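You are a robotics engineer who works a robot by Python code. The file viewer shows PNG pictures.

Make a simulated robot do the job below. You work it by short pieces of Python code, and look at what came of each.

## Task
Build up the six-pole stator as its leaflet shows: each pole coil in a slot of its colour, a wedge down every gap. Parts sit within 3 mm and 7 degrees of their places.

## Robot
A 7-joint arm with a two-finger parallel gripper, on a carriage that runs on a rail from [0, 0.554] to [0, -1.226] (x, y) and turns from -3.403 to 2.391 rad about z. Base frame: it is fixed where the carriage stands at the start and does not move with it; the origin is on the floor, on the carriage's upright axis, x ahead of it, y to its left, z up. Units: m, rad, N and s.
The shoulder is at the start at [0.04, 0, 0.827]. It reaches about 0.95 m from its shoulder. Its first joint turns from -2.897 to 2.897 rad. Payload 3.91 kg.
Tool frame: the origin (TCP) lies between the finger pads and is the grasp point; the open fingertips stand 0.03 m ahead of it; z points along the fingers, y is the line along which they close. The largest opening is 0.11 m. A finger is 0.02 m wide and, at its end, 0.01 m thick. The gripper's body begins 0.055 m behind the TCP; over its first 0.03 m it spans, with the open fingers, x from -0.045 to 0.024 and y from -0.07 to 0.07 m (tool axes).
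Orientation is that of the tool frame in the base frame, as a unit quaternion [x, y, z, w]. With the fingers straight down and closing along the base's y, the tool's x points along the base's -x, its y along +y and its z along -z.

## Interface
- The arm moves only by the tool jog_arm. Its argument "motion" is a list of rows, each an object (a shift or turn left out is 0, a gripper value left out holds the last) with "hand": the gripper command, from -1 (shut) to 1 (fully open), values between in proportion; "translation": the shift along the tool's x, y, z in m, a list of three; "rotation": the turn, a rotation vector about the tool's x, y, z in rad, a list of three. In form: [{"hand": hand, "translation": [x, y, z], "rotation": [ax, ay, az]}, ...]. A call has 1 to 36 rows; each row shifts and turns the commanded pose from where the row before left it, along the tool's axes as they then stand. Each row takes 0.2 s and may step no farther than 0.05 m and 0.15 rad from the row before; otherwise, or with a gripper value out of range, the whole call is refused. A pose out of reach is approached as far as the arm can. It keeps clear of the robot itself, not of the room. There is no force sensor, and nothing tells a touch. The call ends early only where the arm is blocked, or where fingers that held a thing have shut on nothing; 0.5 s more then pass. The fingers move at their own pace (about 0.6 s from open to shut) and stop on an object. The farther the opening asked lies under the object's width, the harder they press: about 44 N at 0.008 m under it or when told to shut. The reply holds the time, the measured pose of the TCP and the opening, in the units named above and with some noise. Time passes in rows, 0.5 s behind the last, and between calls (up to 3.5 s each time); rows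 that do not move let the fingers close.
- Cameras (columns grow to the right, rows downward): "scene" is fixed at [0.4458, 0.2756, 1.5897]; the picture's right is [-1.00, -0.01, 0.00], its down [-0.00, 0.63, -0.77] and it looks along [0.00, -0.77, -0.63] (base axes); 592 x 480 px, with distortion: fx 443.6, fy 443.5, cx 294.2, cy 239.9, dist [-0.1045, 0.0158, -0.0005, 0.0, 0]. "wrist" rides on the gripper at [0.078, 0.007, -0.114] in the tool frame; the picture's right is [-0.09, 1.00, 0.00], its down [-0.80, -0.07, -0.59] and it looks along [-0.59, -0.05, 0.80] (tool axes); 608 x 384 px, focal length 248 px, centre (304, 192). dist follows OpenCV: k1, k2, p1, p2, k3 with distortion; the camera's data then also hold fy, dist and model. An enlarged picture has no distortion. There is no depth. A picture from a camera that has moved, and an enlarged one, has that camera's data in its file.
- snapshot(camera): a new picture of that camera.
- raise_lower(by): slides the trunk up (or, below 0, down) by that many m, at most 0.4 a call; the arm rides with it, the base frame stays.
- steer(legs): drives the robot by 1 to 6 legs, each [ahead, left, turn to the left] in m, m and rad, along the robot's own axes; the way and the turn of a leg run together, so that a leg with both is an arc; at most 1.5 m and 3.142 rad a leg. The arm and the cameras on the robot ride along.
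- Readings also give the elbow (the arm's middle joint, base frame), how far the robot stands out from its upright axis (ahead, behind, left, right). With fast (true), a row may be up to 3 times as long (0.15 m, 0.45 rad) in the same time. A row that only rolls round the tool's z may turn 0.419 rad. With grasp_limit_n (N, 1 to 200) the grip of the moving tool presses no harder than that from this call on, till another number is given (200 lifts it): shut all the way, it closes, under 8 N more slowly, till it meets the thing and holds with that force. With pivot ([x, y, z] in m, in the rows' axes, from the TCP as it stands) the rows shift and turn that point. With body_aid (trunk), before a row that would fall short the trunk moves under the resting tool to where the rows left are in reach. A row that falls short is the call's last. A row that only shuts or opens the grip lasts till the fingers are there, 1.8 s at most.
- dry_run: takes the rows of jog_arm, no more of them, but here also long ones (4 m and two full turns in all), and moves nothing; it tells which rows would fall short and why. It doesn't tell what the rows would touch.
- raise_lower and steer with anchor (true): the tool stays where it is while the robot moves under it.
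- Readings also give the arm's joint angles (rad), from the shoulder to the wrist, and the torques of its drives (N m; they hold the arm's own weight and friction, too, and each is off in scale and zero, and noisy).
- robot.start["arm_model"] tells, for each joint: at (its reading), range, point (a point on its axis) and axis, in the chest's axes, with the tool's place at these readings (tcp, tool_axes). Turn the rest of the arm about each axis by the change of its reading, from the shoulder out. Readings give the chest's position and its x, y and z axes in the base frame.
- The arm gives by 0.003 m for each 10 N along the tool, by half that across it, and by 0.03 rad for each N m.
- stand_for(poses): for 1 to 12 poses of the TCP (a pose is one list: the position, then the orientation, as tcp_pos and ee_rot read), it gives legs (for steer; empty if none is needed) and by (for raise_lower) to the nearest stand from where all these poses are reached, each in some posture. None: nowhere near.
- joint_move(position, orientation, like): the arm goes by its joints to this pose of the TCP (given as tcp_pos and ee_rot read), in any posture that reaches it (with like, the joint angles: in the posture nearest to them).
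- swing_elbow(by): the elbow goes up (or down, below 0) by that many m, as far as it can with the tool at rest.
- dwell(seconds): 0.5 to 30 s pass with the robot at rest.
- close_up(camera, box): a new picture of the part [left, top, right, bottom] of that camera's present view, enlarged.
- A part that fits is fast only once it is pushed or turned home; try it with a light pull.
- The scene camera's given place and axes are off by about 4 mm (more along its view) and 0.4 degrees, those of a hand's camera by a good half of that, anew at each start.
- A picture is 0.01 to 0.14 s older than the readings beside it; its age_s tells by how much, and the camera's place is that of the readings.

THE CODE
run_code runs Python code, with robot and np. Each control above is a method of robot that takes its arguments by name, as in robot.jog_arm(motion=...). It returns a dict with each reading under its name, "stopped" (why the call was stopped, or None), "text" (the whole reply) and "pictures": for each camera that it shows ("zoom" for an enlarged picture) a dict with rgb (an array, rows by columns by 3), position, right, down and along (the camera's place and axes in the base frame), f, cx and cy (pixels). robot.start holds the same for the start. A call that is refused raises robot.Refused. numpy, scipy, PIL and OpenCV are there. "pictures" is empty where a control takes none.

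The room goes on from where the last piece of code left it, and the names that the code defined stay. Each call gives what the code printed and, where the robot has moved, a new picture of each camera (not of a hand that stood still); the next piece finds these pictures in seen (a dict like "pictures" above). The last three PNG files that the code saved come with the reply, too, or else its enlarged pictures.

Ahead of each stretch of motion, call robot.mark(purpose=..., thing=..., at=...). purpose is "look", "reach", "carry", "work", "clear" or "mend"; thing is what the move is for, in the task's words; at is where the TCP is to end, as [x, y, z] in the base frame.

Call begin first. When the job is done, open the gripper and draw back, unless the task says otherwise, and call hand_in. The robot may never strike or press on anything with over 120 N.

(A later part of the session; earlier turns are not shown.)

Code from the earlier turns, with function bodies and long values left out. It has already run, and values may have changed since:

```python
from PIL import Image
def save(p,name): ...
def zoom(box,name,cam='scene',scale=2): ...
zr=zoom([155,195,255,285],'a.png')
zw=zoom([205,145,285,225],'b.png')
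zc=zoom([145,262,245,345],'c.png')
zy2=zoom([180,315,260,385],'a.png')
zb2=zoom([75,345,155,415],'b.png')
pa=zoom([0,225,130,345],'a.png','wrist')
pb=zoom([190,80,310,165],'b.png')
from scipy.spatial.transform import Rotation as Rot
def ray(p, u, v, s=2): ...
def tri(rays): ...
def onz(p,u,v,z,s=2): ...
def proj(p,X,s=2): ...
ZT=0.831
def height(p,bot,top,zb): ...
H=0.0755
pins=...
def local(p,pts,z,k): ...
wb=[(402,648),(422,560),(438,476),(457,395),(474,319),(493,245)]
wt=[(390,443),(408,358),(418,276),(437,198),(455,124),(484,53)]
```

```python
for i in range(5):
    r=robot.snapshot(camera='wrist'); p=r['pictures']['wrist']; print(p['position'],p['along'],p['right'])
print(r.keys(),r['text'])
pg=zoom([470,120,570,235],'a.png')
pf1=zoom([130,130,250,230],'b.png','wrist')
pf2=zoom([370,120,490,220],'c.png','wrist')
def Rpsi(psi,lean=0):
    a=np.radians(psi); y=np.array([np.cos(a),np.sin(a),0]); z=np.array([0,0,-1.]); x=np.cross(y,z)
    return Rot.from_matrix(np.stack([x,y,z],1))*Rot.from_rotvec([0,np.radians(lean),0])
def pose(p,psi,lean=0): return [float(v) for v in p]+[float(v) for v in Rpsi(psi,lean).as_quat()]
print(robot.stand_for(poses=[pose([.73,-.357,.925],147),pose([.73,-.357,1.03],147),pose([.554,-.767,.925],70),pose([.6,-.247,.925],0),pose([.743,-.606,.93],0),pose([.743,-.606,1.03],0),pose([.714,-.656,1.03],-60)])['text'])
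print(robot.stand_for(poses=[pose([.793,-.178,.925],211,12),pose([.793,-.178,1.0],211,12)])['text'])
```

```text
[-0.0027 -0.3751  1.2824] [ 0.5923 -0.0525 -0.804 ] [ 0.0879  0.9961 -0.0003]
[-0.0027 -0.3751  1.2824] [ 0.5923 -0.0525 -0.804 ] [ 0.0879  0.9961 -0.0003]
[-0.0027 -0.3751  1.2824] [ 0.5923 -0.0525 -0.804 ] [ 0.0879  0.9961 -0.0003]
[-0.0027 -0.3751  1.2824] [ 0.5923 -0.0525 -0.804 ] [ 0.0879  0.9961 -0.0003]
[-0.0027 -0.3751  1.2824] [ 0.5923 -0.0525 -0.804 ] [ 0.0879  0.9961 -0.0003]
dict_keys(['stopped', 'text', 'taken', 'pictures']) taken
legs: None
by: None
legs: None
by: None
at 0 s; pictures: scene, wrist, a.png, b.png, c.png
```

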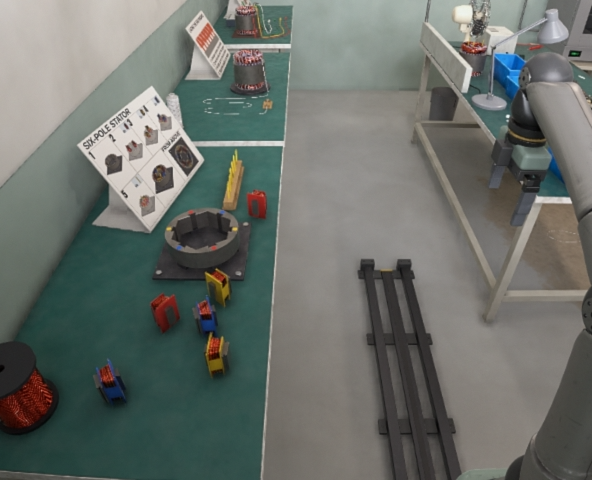

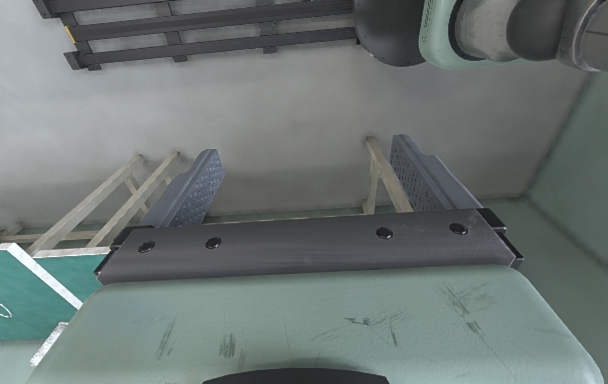

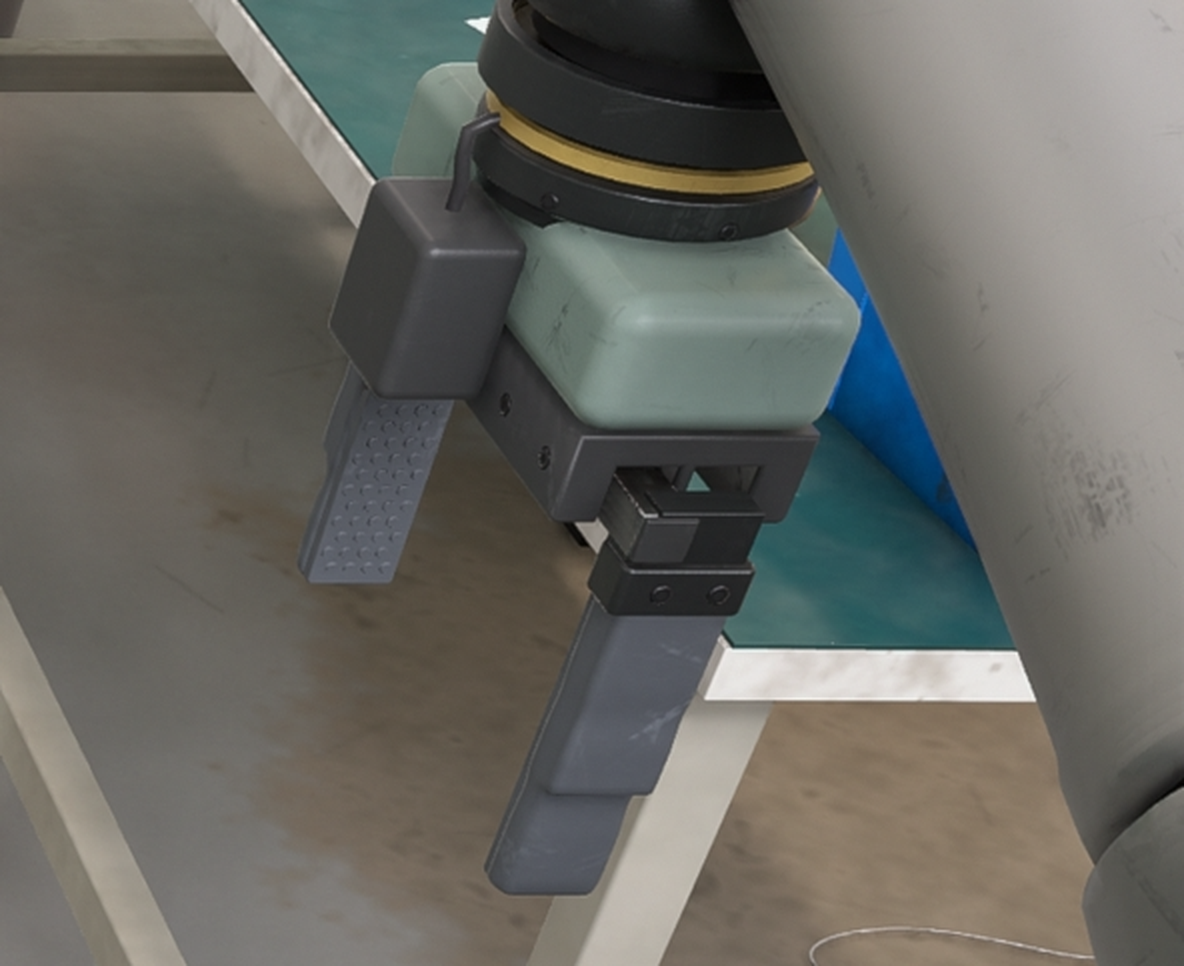

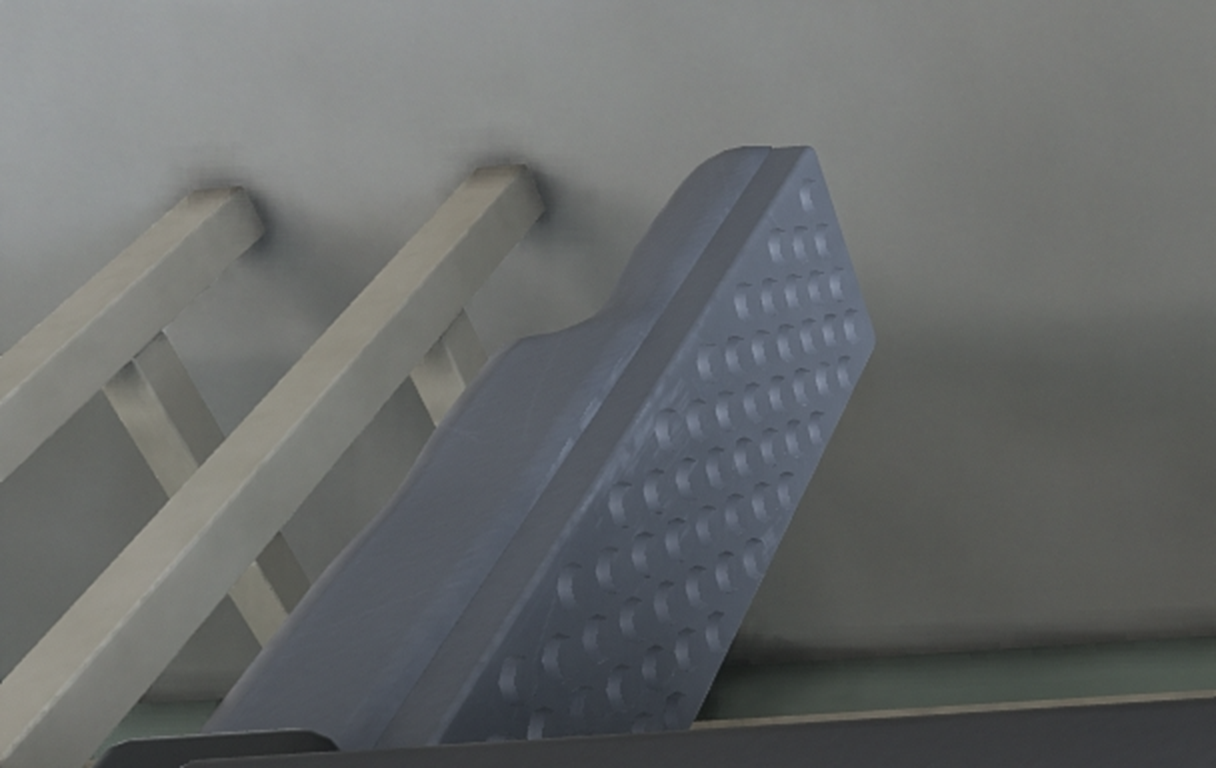

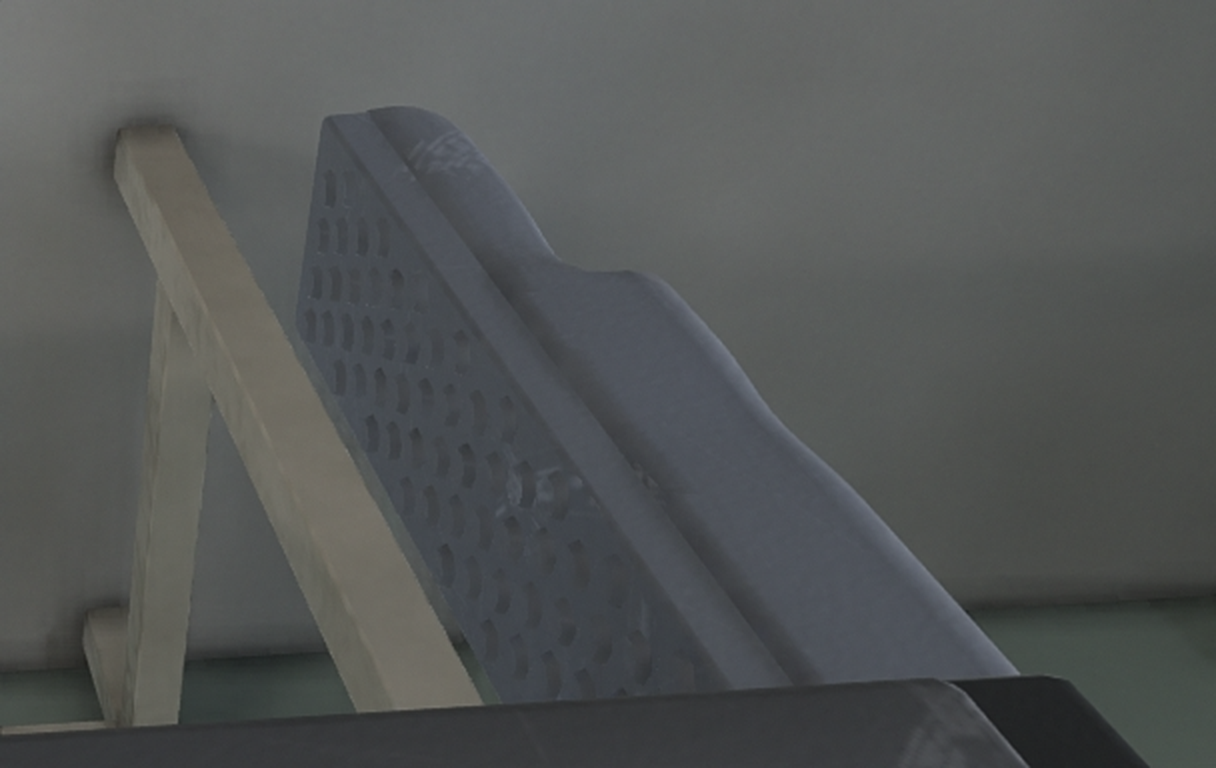

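```python
from scipy.optimize import least_squares
AM=robot.start['arm_model']
Q0=np.array(AM['at']);PT=np.array(AM['point']);AX=np.array(AM['axis']);AX/=np.linalg.norm(AX,axis=1)[:,None];RG=np.array(AM['range'])
def fk(q,allp=False):
    R=np.eye(3);t=np.zeros(3);P=[]
    for i in range(7):
        P.append(R@PT[i]+t)
        Ri=Rot.from_rotvec(AX[i]*(q[i]-Q0[i])).as_matrix()
        t=R@(PT[i]-Ri@PT[i])+t;R=R@Ri
    o=(R@np.array(AM['tcp'])+t,R@np.array(AM['tool_axes']).T)
    return o+(np.array(P),) if allp else o
print(fk(np.zeros(7),True))
def ik(p,R,chest,q0=(0,1.2,0,0.8,0,1.2,0),w=1e-3):
    q0=np.array(q0,float)
    def f(q):
        a,b=fk(q); return np.r_[(a+chest-p),0.3*(Rot.from_matrix(b)*R.inv()).as_rotvec(),w*(q-q0)*np.array([.1,.1,1,.1,1,.1,.01])]
    s=least_squares(f,np.clip(q0,RG[:,0]+1e-3,RG[:,1]-1e-3),bounds=(RG[:,0],RG[:,1]))
    return s.x,np.linalg.norm(s.fun[:6])
tests=[([.73,-.357,.925],147,0),([.73,-.357,1.03],147,0),([.554,-.767,.925],70,0),([.6,-.247,.925],0,0),([.743,-.606,.93],0,0),([.743,-.606,1.03],0,0),([.714,-.656,1.03],-60,0),([.793,-.178,.925],211,12),([.793,-.178,.925],211,25)]
for p,a,l in tests:
    print(p,a,l,robot.stand_for(poses=[pose(p,a,l)])['text'].replace('\n',' '),ik(np.array(p),Rpsi(a,l),np.array([0,-.5 if l==0 else -.1,1.12])))
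```

```text
(array([ 0.04  , -0.0001,  0.945 ]), array([[ 1.    ,  0.0001, -0.    ],
       [-0.0001,  1.    , -0.    ],
       [ 0.    ,  0.    ,  1.    ]]), array([[ 0.04  ,  0.    , -0.16  ],
       [ 0.04  ,  0.    ,  0.    ],
       [ 0.04  ,  0.    ,  0.114 ],
       [ 0.0778,  0.    ,  0.38  ],
       [ 0.04  , -0.    ,  0.4952],
       [ 0.04  , -0.    ,  0.74  ],
       [ 0.04  , -0.    ,  0.81  ]]))
[0.73, -0.357, 0.925] 147 0 legs: [[0.0, -0.2999, 0.0]] by: 0.3 (array([-0.2042,  1.1406,  0.0004,  0.8556, -0.0005,  1.1455, -0.7901]), np.float64(1.3259498063012703e-08))
[0.73, -0.357, 1.03] 147 0 legs: [[0.0, -0.2999, 0.0]] by: 0.3 (array([-0.2042,  1.0332,  0.0004,  0.7727, -0.0004,  1.3357, -0.7902]), np.float64(8.168181728472214e-09))
[0.554, -0.767, 0.925] 70 0 legs: [[0.0001, -0.5249, 0.0]] by: 0.2 (array([ 0.4779,  0.7976, -0.0016,  1.5604,  0.0016,  0.7836, -0.131 ]), np.float64(7.129612339862801e-08))
[0.6, -0.247, 0.925] 0 0 legs: [[0.0, -0.0749, 0.0]] by: 0.2 (array([-0.4236,  0.875 ,  0.0012,  1.401 , -0.0013,  0.8656,  1.9961]), np.float64(6.18462498087056e-08))
[0.743, -0.606, 0.93] 0 0 legs: [[0.0001, -0.5999, 0.0]] by: 0.3 (array([ 0.1495,  1.1609, -0.0003,  0.7995,  0.0003,  1.1813,  1.4212]), np.float64(5.588763501614447e-09))
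[0.743, -0.606, 1.03] 0 0 legs: None by: None (array([ 0.1495,  1.0652, -0.0003,  0.7096,  0.0003,  1.3668,  1.4212]), np.float64(1.8501562483789378e-08))
[0.714, -0.656, 1.03] -60 0 legs: [[0.0001, -0.5999, 0.0]] by: 0.3 (array([ 0.2272,  0.9764, -0.0006,  0.8836,  0.0005,  1.2816,  2.3905]), np.float64(1.488805124427242e-08))
[0.793, -0.178, 0.925] 211 12 legs: None by: None (array([ 0.0316,  1.2929, -0.0936,  0.5579, -0.0903,  1.1756, -2.1338]), np.float64(3.3632665997625e-07))
[0.793, -0.178, 0.925] 211 25 legs: None by: None (array([-0.084 ,  1.1929, -0.2306,  0.8236, -0.2035,  0.9213, -1.984 ]), np.float64(9.622824113248515e-07))
at 0 s; pictures: scene, wrist
```

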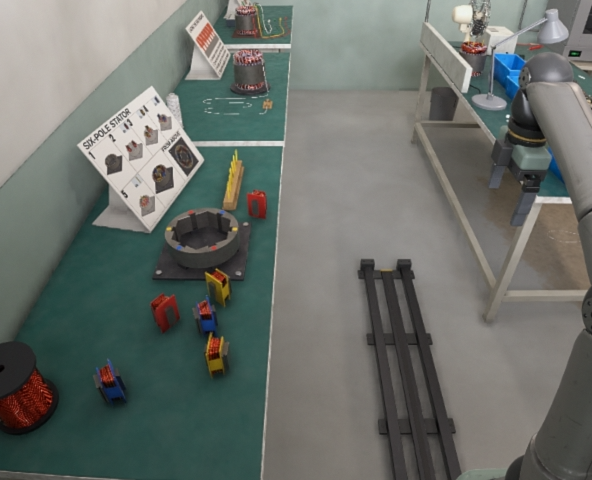

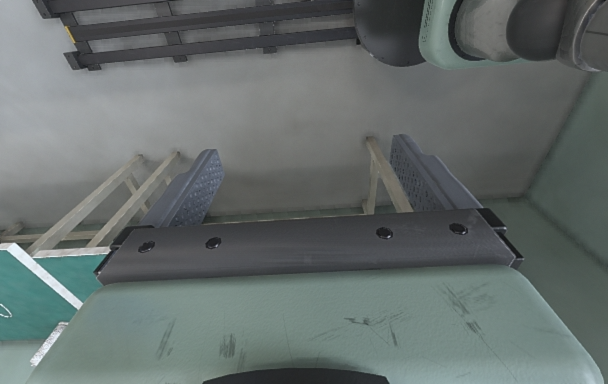

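```python
P_cmd=np.array(robot.start['tcp_pos']);R_cmd=Rot.from_quat(robot.start['ee_rot'])
def relrow(p0,R0,p1,R1):
    return {'translation':[float(v) for v in R0.inv().apply(np.array(p1)-p0)],'rotation':[float(v) for v in (R0.inv()*R1).as_rotvec()]}
for d in (0.70,0.72,0.73,0.738,0.745):
    a=np.array([.45,-.2,.9]);b=np.array([.04+d,0,.827-.205])
    r=robot.dry_run(motion=[relrow(P_cmd,R_cmd,a,Rpsi(90)),relrow(a,Rpsi(90),b,Rpsi(90))]); print(d,r['text'])
# leaflet corners
pl=robot.close_up(camera='scene',box=[70,80,215,235])['pictures']['zoom']
print(onz(pl,330,476,ZT,1),onz(pl,492,262,ZT,1),onz(pl,146,452,ZT,1))
o,d=ray(pl,95,206,1);y=onz(pl,330,476,ZT,1)[1];print(o+d*(y-o[1])/d[1])
```

```text
0.7 every row is in reach
0.72 every row is in reach
0.73 every row is in reach
0.738 every row is in reach
0.745 every row is in reach
[ 0.8505 -0.6803  0.831 ] [ 0.7662 -1.079   0.831 ] [ 1.0336 -0.7159  0.831 ]
[ 0.9805 -0.6803  1.1035]
at 0 s; pictures: scene, wrist, 042_zoom.png
```

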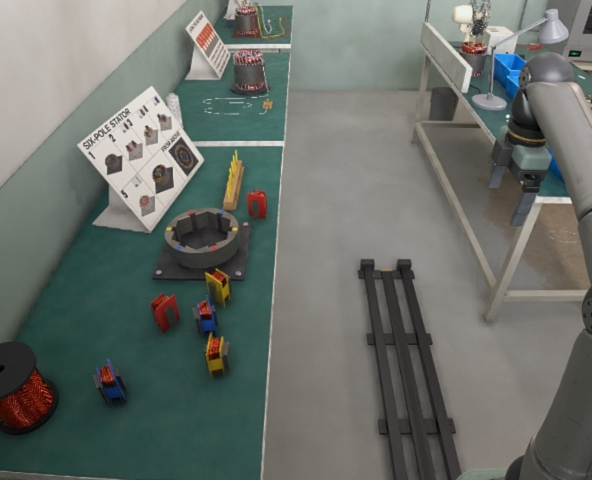

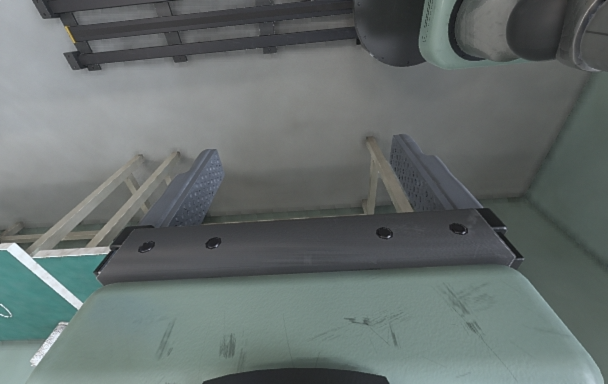

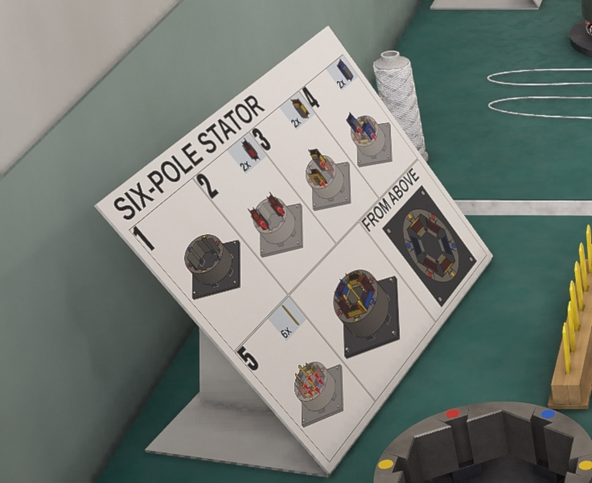

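```python
LOG=[]
def upd(r,show=True):
    global LAST,P_m,R_m
    LAST=r;P_m=np.array(r['tcp_pos']);R_m=Rot.from_quat(r['ee_rot'])
    LOG.append({k:v for k,v in r.items() if k!='pictures'})
    if show:
        M=R_m.as_matrix()
        print('t',r['clock'],'stop',r['stopped'],'tcp',P_m,'psi %.2f'%np.degrees(np.arctan2(M[1,1],M[0,1])),'z',M[:,2],'open',r['opening'])
        print('  q',r['joint angles'],'tau',r['joint torques'],'chest',r['chest position'])
    return r
robot.mark(purpose='reach',thing='red pole coil',at=[0.554,-0.767,0.925])
r=upd(robot.raise_lower(by=0.3,anchor=True))
r=upd(robot.steer(legs=[[0,-0.52,0]]))
print(r['text'])
```

```text
t 4.9 stop None tcp [ 0.0746 -0.3823  1.1668] psi 90.00 z [ 0.002 -0.002 -1.   ] open 0.1104
  q [1.293, 0.023, -0.188, 2.028, 0.005, 1.093, -1.484] tau [0.33, -9.97, -0.84, -7.89, 0.0, -0.11, 0.12] chest [-0.0001, -0.0001, 1.1251]
t 7.7 stop None tcp [ 0.0702 -0.899   1.169 ] psi 89.54 z [ 0.     0.002 -1.   ] open 0.1104
  q [1.293, 0.021, -0.19, 2.026, 0.005, 1.096, -1.485] tau [0.83, -10.53, -0.6, -7.44, 0.0, -0.26, 0.16] chest [-0.0009, -0.5165, 1.1241]
clock: 7.7
tcp_pos: [0.0702, -0.899, 1.169]
ee_rot: [0.004, 1.0, 0.001, 0.0]
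opening: 0.1104
joint angles: [1.293, 0.021, -0.19, 2.026, 0.005, 1.096, -1.485]
joint torques: [0.83, -10.53, -0.6, -7.44, 0.0, -0.26, 0.16]
elbow: [0.0417, -0.5606, 1.5039]
trunk travel left (down, up): [-0.57, 0.02]
robot x, y, heading: [0.0023, -0.5153, -0.011]
stands out: [0.209, 0.209, 1.281, 0.921]
chest position: [-0.0009, -0.5165, 1.1241]
chest axes: [[1.0, -0.0087, 0.0], [0.0087, 1.0, 0.0004], [0.0, -0.0004, 1.0]]
at 8 s; pictures: scene, wrist
```

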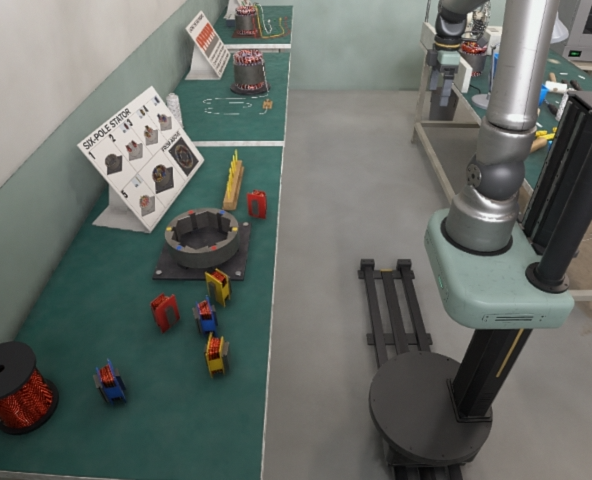

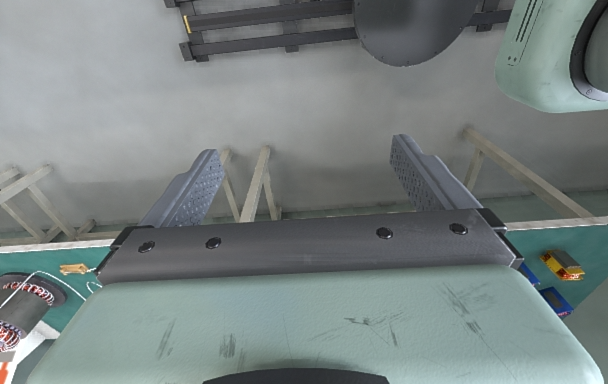

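```python
from scipy.spatial.transform import Slerp
def hv(op): return float(np.clip(op/0.055-1,-1,1))
def plan(wps,v=0.045,w=0.14,blend=0.03,hand=None,hand_from=0.0,minrows=1):
    # wps: list of (pos,Rot); rounded corners, eased ends
    Ps=[P_cmd]+[np.array(p,float) for p,_ in wps];Rs=[R_cmd]+[R for _,R in wps]
    c=[0]
    for i in range(1,len(Ps)): c.append(c[-1]+max(np.linalg.norm(Ps[i]-Ps[i-1])/v,(Rs[i-1].inv()*Rs[i]).magnitude()/w,1e-4))
    c=np.array(c);sl=Slerp(c,Rot.concatenate(Rs));Ps=np.array(Ps);T=c[-1]
    if T<=1.0 and minrows<=1: s=np.array([T])
    else:
        n=max(int(np.ceil(T+1.0)),minrows);wt=np.ones(n);wt[0]=wt[-1]=0.5
        if T>3: n+=1;wt=np.ones(n);wt[0]=0.4;wt[1]=0.8;wt[-2]=0.6;wt[-1]=0.25
        s=np.cumsum(wt)/wt.sum()*T
    s=np.clip(s,0,T);rows=[];p0,R0=P_cmd,R_cmd
    for k,x in enumerate(s):
        p=np.array([np.interp(x,c,Ps[:,j]) for j in range(3)]);R=sl(x)
        row=relrow(p0,R0,p,R)
        if hand is not None and x/T>=hand_from: row['hand']=hand
        rows.append(row);p0,R0=p,R
    return rows
def go(wps,show=True,lim=None,**k):
    global P_cmd,R_cmd
    rows=plan(wps,**k);kw={} if lim is None else {'grasp_limit_n':lim}
    r=upd(robot.jog_arm(motion=rows,**kw),show)
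    P_cmd,R_cmd=np.array(wps[-1][0],float),wps[-1][1]
    if show: print('  rows',len(rows),'err mm',(P_m-P_cmd)*1000,'rot err deg',np.degrees((R_m*R_cmd.inv()).as_rotvec()))
    return r
def camT(p): return np.array(p['position']),np.stack([p['right'],p['down'],p['along']],1)
def camintool(p,P,R):
    o,M=camT(p);return R.inv().apply(o-P),R.inv().as_matrix()@M
print(camintool(robot.start['pictures']['wrist'],np.array(robot.start['tcp_pos']),Rot.from_quat(robot.start['ee_rot'])))
print(camintool(seen['wrist'],P_m,R_m))
P_cmd,R_cmd=P_m.copy(),R_m
r=go([([0.554,-0.767,1.04],Rpsi(69.7))],hand=hv(0.056))
print(r['pictures'].keys())
p=robot.snapshot(camera='wrist')['pictures']['wrist']
print(camintool(p,P_m,R_m))
```

```text
(array([ 0.077 ,  0.0059, -0.1145]), array([[-0.0879, -0.8022, -0.5907],
       [ 0.9961, -0.0716, -0.0509],
       [-0.0015, -0.5929,  0.8053]]))
(array([ 0.0742,  0.006 , -0.1123]), array([[-0.0884, -0.8001, -0.5933],
       [ 0.996 , -0.0704, -0.0536],
       [ 0.0011, -0.5957,  0.8032]]))
t 11.0 stop None tcp [ 0.5568 -0.7664  1.0382] psi 69.61 z [-0.0027 -0.0036 -1.    ] open 0.0559
  q [0.527, 0.627, 0.126, 1.534, -0.091, 0.988, -0.03] tau [0.34, -19.93, 0.1, -7.28, 0.09, -0.13, 0.07] chest [-0.0002, -0.515, 1.1245]
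  rows 14 err mm [ 2.8  0.6 -1.8] rot err deg [-0.2054  0.1532 -0.0944]
dict_keys([])
(array([ 0.0785,  0.0073, -0.1145]), array([[-0.0866, -0.8005, -0.5929],
       [ 0.9962, -0.0698, -0.0511],
       [-0.0005, -0.5951,  0.8036]]))
at 11 s; pictures: scene, wrist
```

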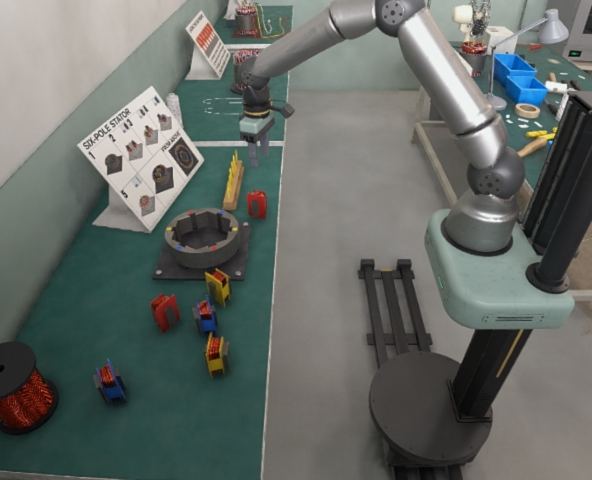

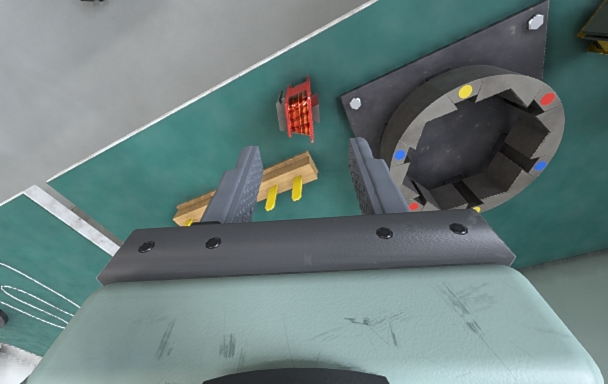

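```python
VIEWS={}
def zoomat(X,size,name=None,cam='wrist',scale=2):
    p=robot.snapshot(camera=cam)['pictures'][cam]
    Y=np.array(X)-p['position'];x=Y@p['right']/(Y@p['along']);y=Y@p['down']/(Y@p['along'])
    if cam=='scene':
        r2=x*x+y*y;k=1-0.1045*r2+0.0158*r2*r2;x*=k;y*=k
    u=p['cx']+p['f']*x;v=p['cy']+p['f']*y;Hh,W=p['rgb'].shape[:2]
    w=size/2;h=w*Hh/W;u=np.clip(u,w,W-w);v=np.clip(v,h,Hh-h)
    z=robot.close_up(camera=cam,box=[int(round(u-w)),int(round(v-h)),int(round(u+w)),int(round(v+h))])['pictures']['zoom']
    if name: show(z,name,scale)
    return z
def show(p,name,scale=2,gamma=1):
    im=Image.fromarray((255*(p['rgb']/255.)**gamma).astype(np.uint8));im.resize((int(im.width*scale),int(im.height*scale)),Image.LANCZOS).save(name)
w1c=zoomat([0.554,-0.767,0.88],130,'a.png')
w1r=zoom([330,5,608,215],'b.png','wrist')
print(camT(w1c),camT(p))
q=np.array(LAST['joint angles']);a,b=fk(q);C=np.array(LAST['chest axes']).T;print(C@a+LAST['chest position'],C@b)
```

```text
(array([ 0.4861, -0.7318,  1.1528]), array([[ 0.4283,  0.7276,  0.5358],
       [ 0.9036, -0.3423, -0.2574],
       [-0.0039,  0.5944, -0.8041]])) (array([ 0.4861, -0.7318,  1.1528]), array([[ 0.4283,  0.7276,  0.5358],
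       [ 0.9036, -0.3423, -0.2574],
       [-0.0039,  0.5944, -0.8041]]))
[ 0.5559 -0.7644  1.038 ] [[-0.9384  0.3458 -0.0023]
 [ 0.3458  0.9384 -0.0012]
 [ 0.0018 -0.002  -1.    ]]
at 11 s; pictures: a.png, b.png
```

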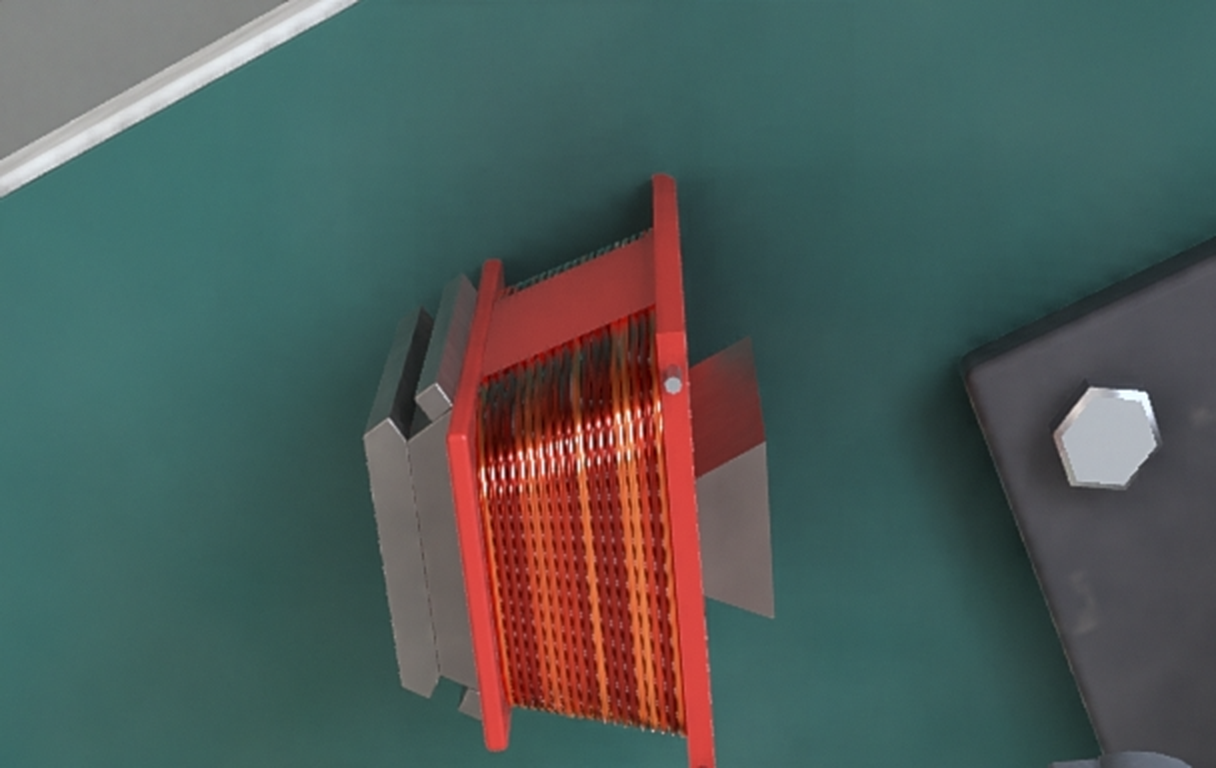

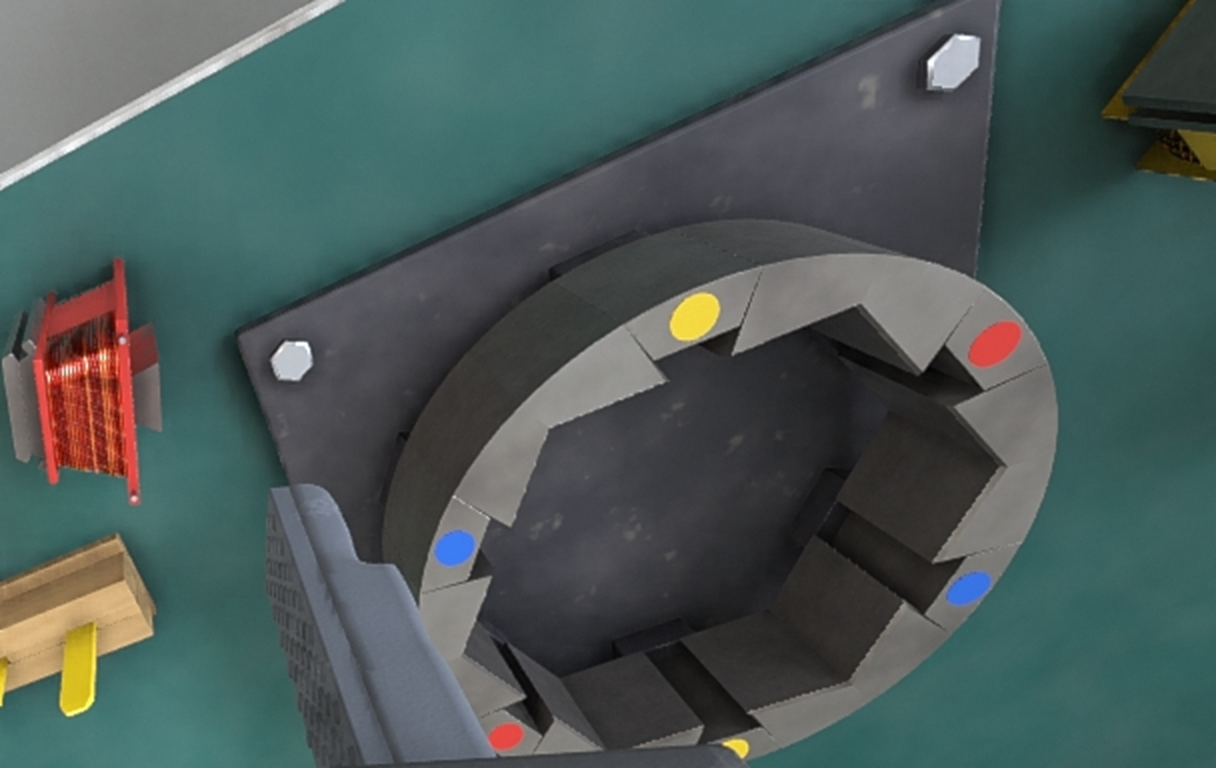

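```python
sd={-60:(442,182),-120:(781,184),180:(917,366),120:(691,566),60:(316,564),0:(204,362)}
wd={-60:(505,737),-120:(454,548),180:(695,316),120:(994,343),60:(968,588)}
D=[]
for k in wd:
    x,e=tri([ray(zr,*sd[k]),ray(w1r,*wd[k])]);print(k,x,e);D.append(x)
print('bolts',tri([ray(zr,1032,310),ray(w1r,291,360)]),tri([ray(zr,950,830),ray(w1r,953,62)]))
print('pin',tri([ray(zw,811,610),ray(w1c,672,384)]),tri([ray(zw,633,572),ray(w1r,134,498)]))
print('flange',tri([ray(zw,829,628),ray(w1c,684,334)]),tri([ray(zw,840,895),ray(w1c,675,178)]))
print('dove',tri([ray(zw,751,689),ray(w1c,765,442)]),tri([ray(zw,669,673),ray(w1c,774,618)]))
zz=np.mean(D,0)[2]
Dw=np.array([onz(w1r,*wd[k],zz) for k in wd]);c=(Dw[0]+Dw[3]+Dw[1]+Dw[4])/4;print(c,np.linalg.norm(Dw-c,axis=1))
for q in [(652,361),(740,328),(668,381),(732,355),(549,428),(861,305),(625,327),(762,267)]: print(q,(onz(w1r,*q,zz)-c)*1000)
w1c=zoomat([0.556,-0.768,0.888],150,'a.png')
w1s=zoomat([0.61,-0.606,0.903],150,'b.png')
w1k=zoomat([0.643,-0.83,0.88],130,'c.png')
```

```text
-60 [ 0.7327 -0.6911  0.8989] [0.0043, 0.0043]
-120 [ 0.6482 -0.6908  0.8985] [0.0051, 0.0051]
180 [ 0.6068 -0.6173  0.897 ] [0.0055, 0.0055]
120 [ 0.65   -0.5441  0.8961] [0.005, 0.005]
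60 [ 0.7349 -0.5446  0.8965] [0.0045, 0.0045]
bolts (array([ 0.5923, -0.7156,  0.839 ]), [0.0057, 0.0057]) (array([ 0.5938, -0.5185,  0.8367]), [0.0056, 0.0056])
pin (array([ 0.5439, -0.7575,  0.9065]), [0.0062, 0.0062]) (array([ 0.5857, -0.7722,  0.9082]), [0.0057, 0.0057])
flange (array([ 0.5402, -0.7546,  0.9034]), [0.0067, 0.0067]) (array([ 0.541 , -0.7551,  0.8252]), [0.0067, 0.0067])
dove (array([ 0.5587, -0.7525,  0.888 ]), [0.0064, 0.0064]) (array([ 0.578 , -0.7594,  0.8881]), [0.0061, 0.0061])
[ 0.6975 -0.6179  0.8974] [0.0851 0.0849 0.0849 0.085  0.0849]
(652, 361) [-77.264  -11.1233   0.    ]
(740, 328) [-76.3988  11.284    0.    ]
(668, 381) [-69.528   -7.6578   0.    ]
(732, 355) [-69.5916   8.919    0.    ]
(549, 428) [-69.815  -39.9823   0.    ]
(861, 305) [-69.0348  40.6932   0.    ]
(625, 327) [-89.947  -16.7664   0.    ]
(762, 267) [-90.5192  17.264    0.    ]
at 11 s; pictures: a.png, b.png, c.png
```

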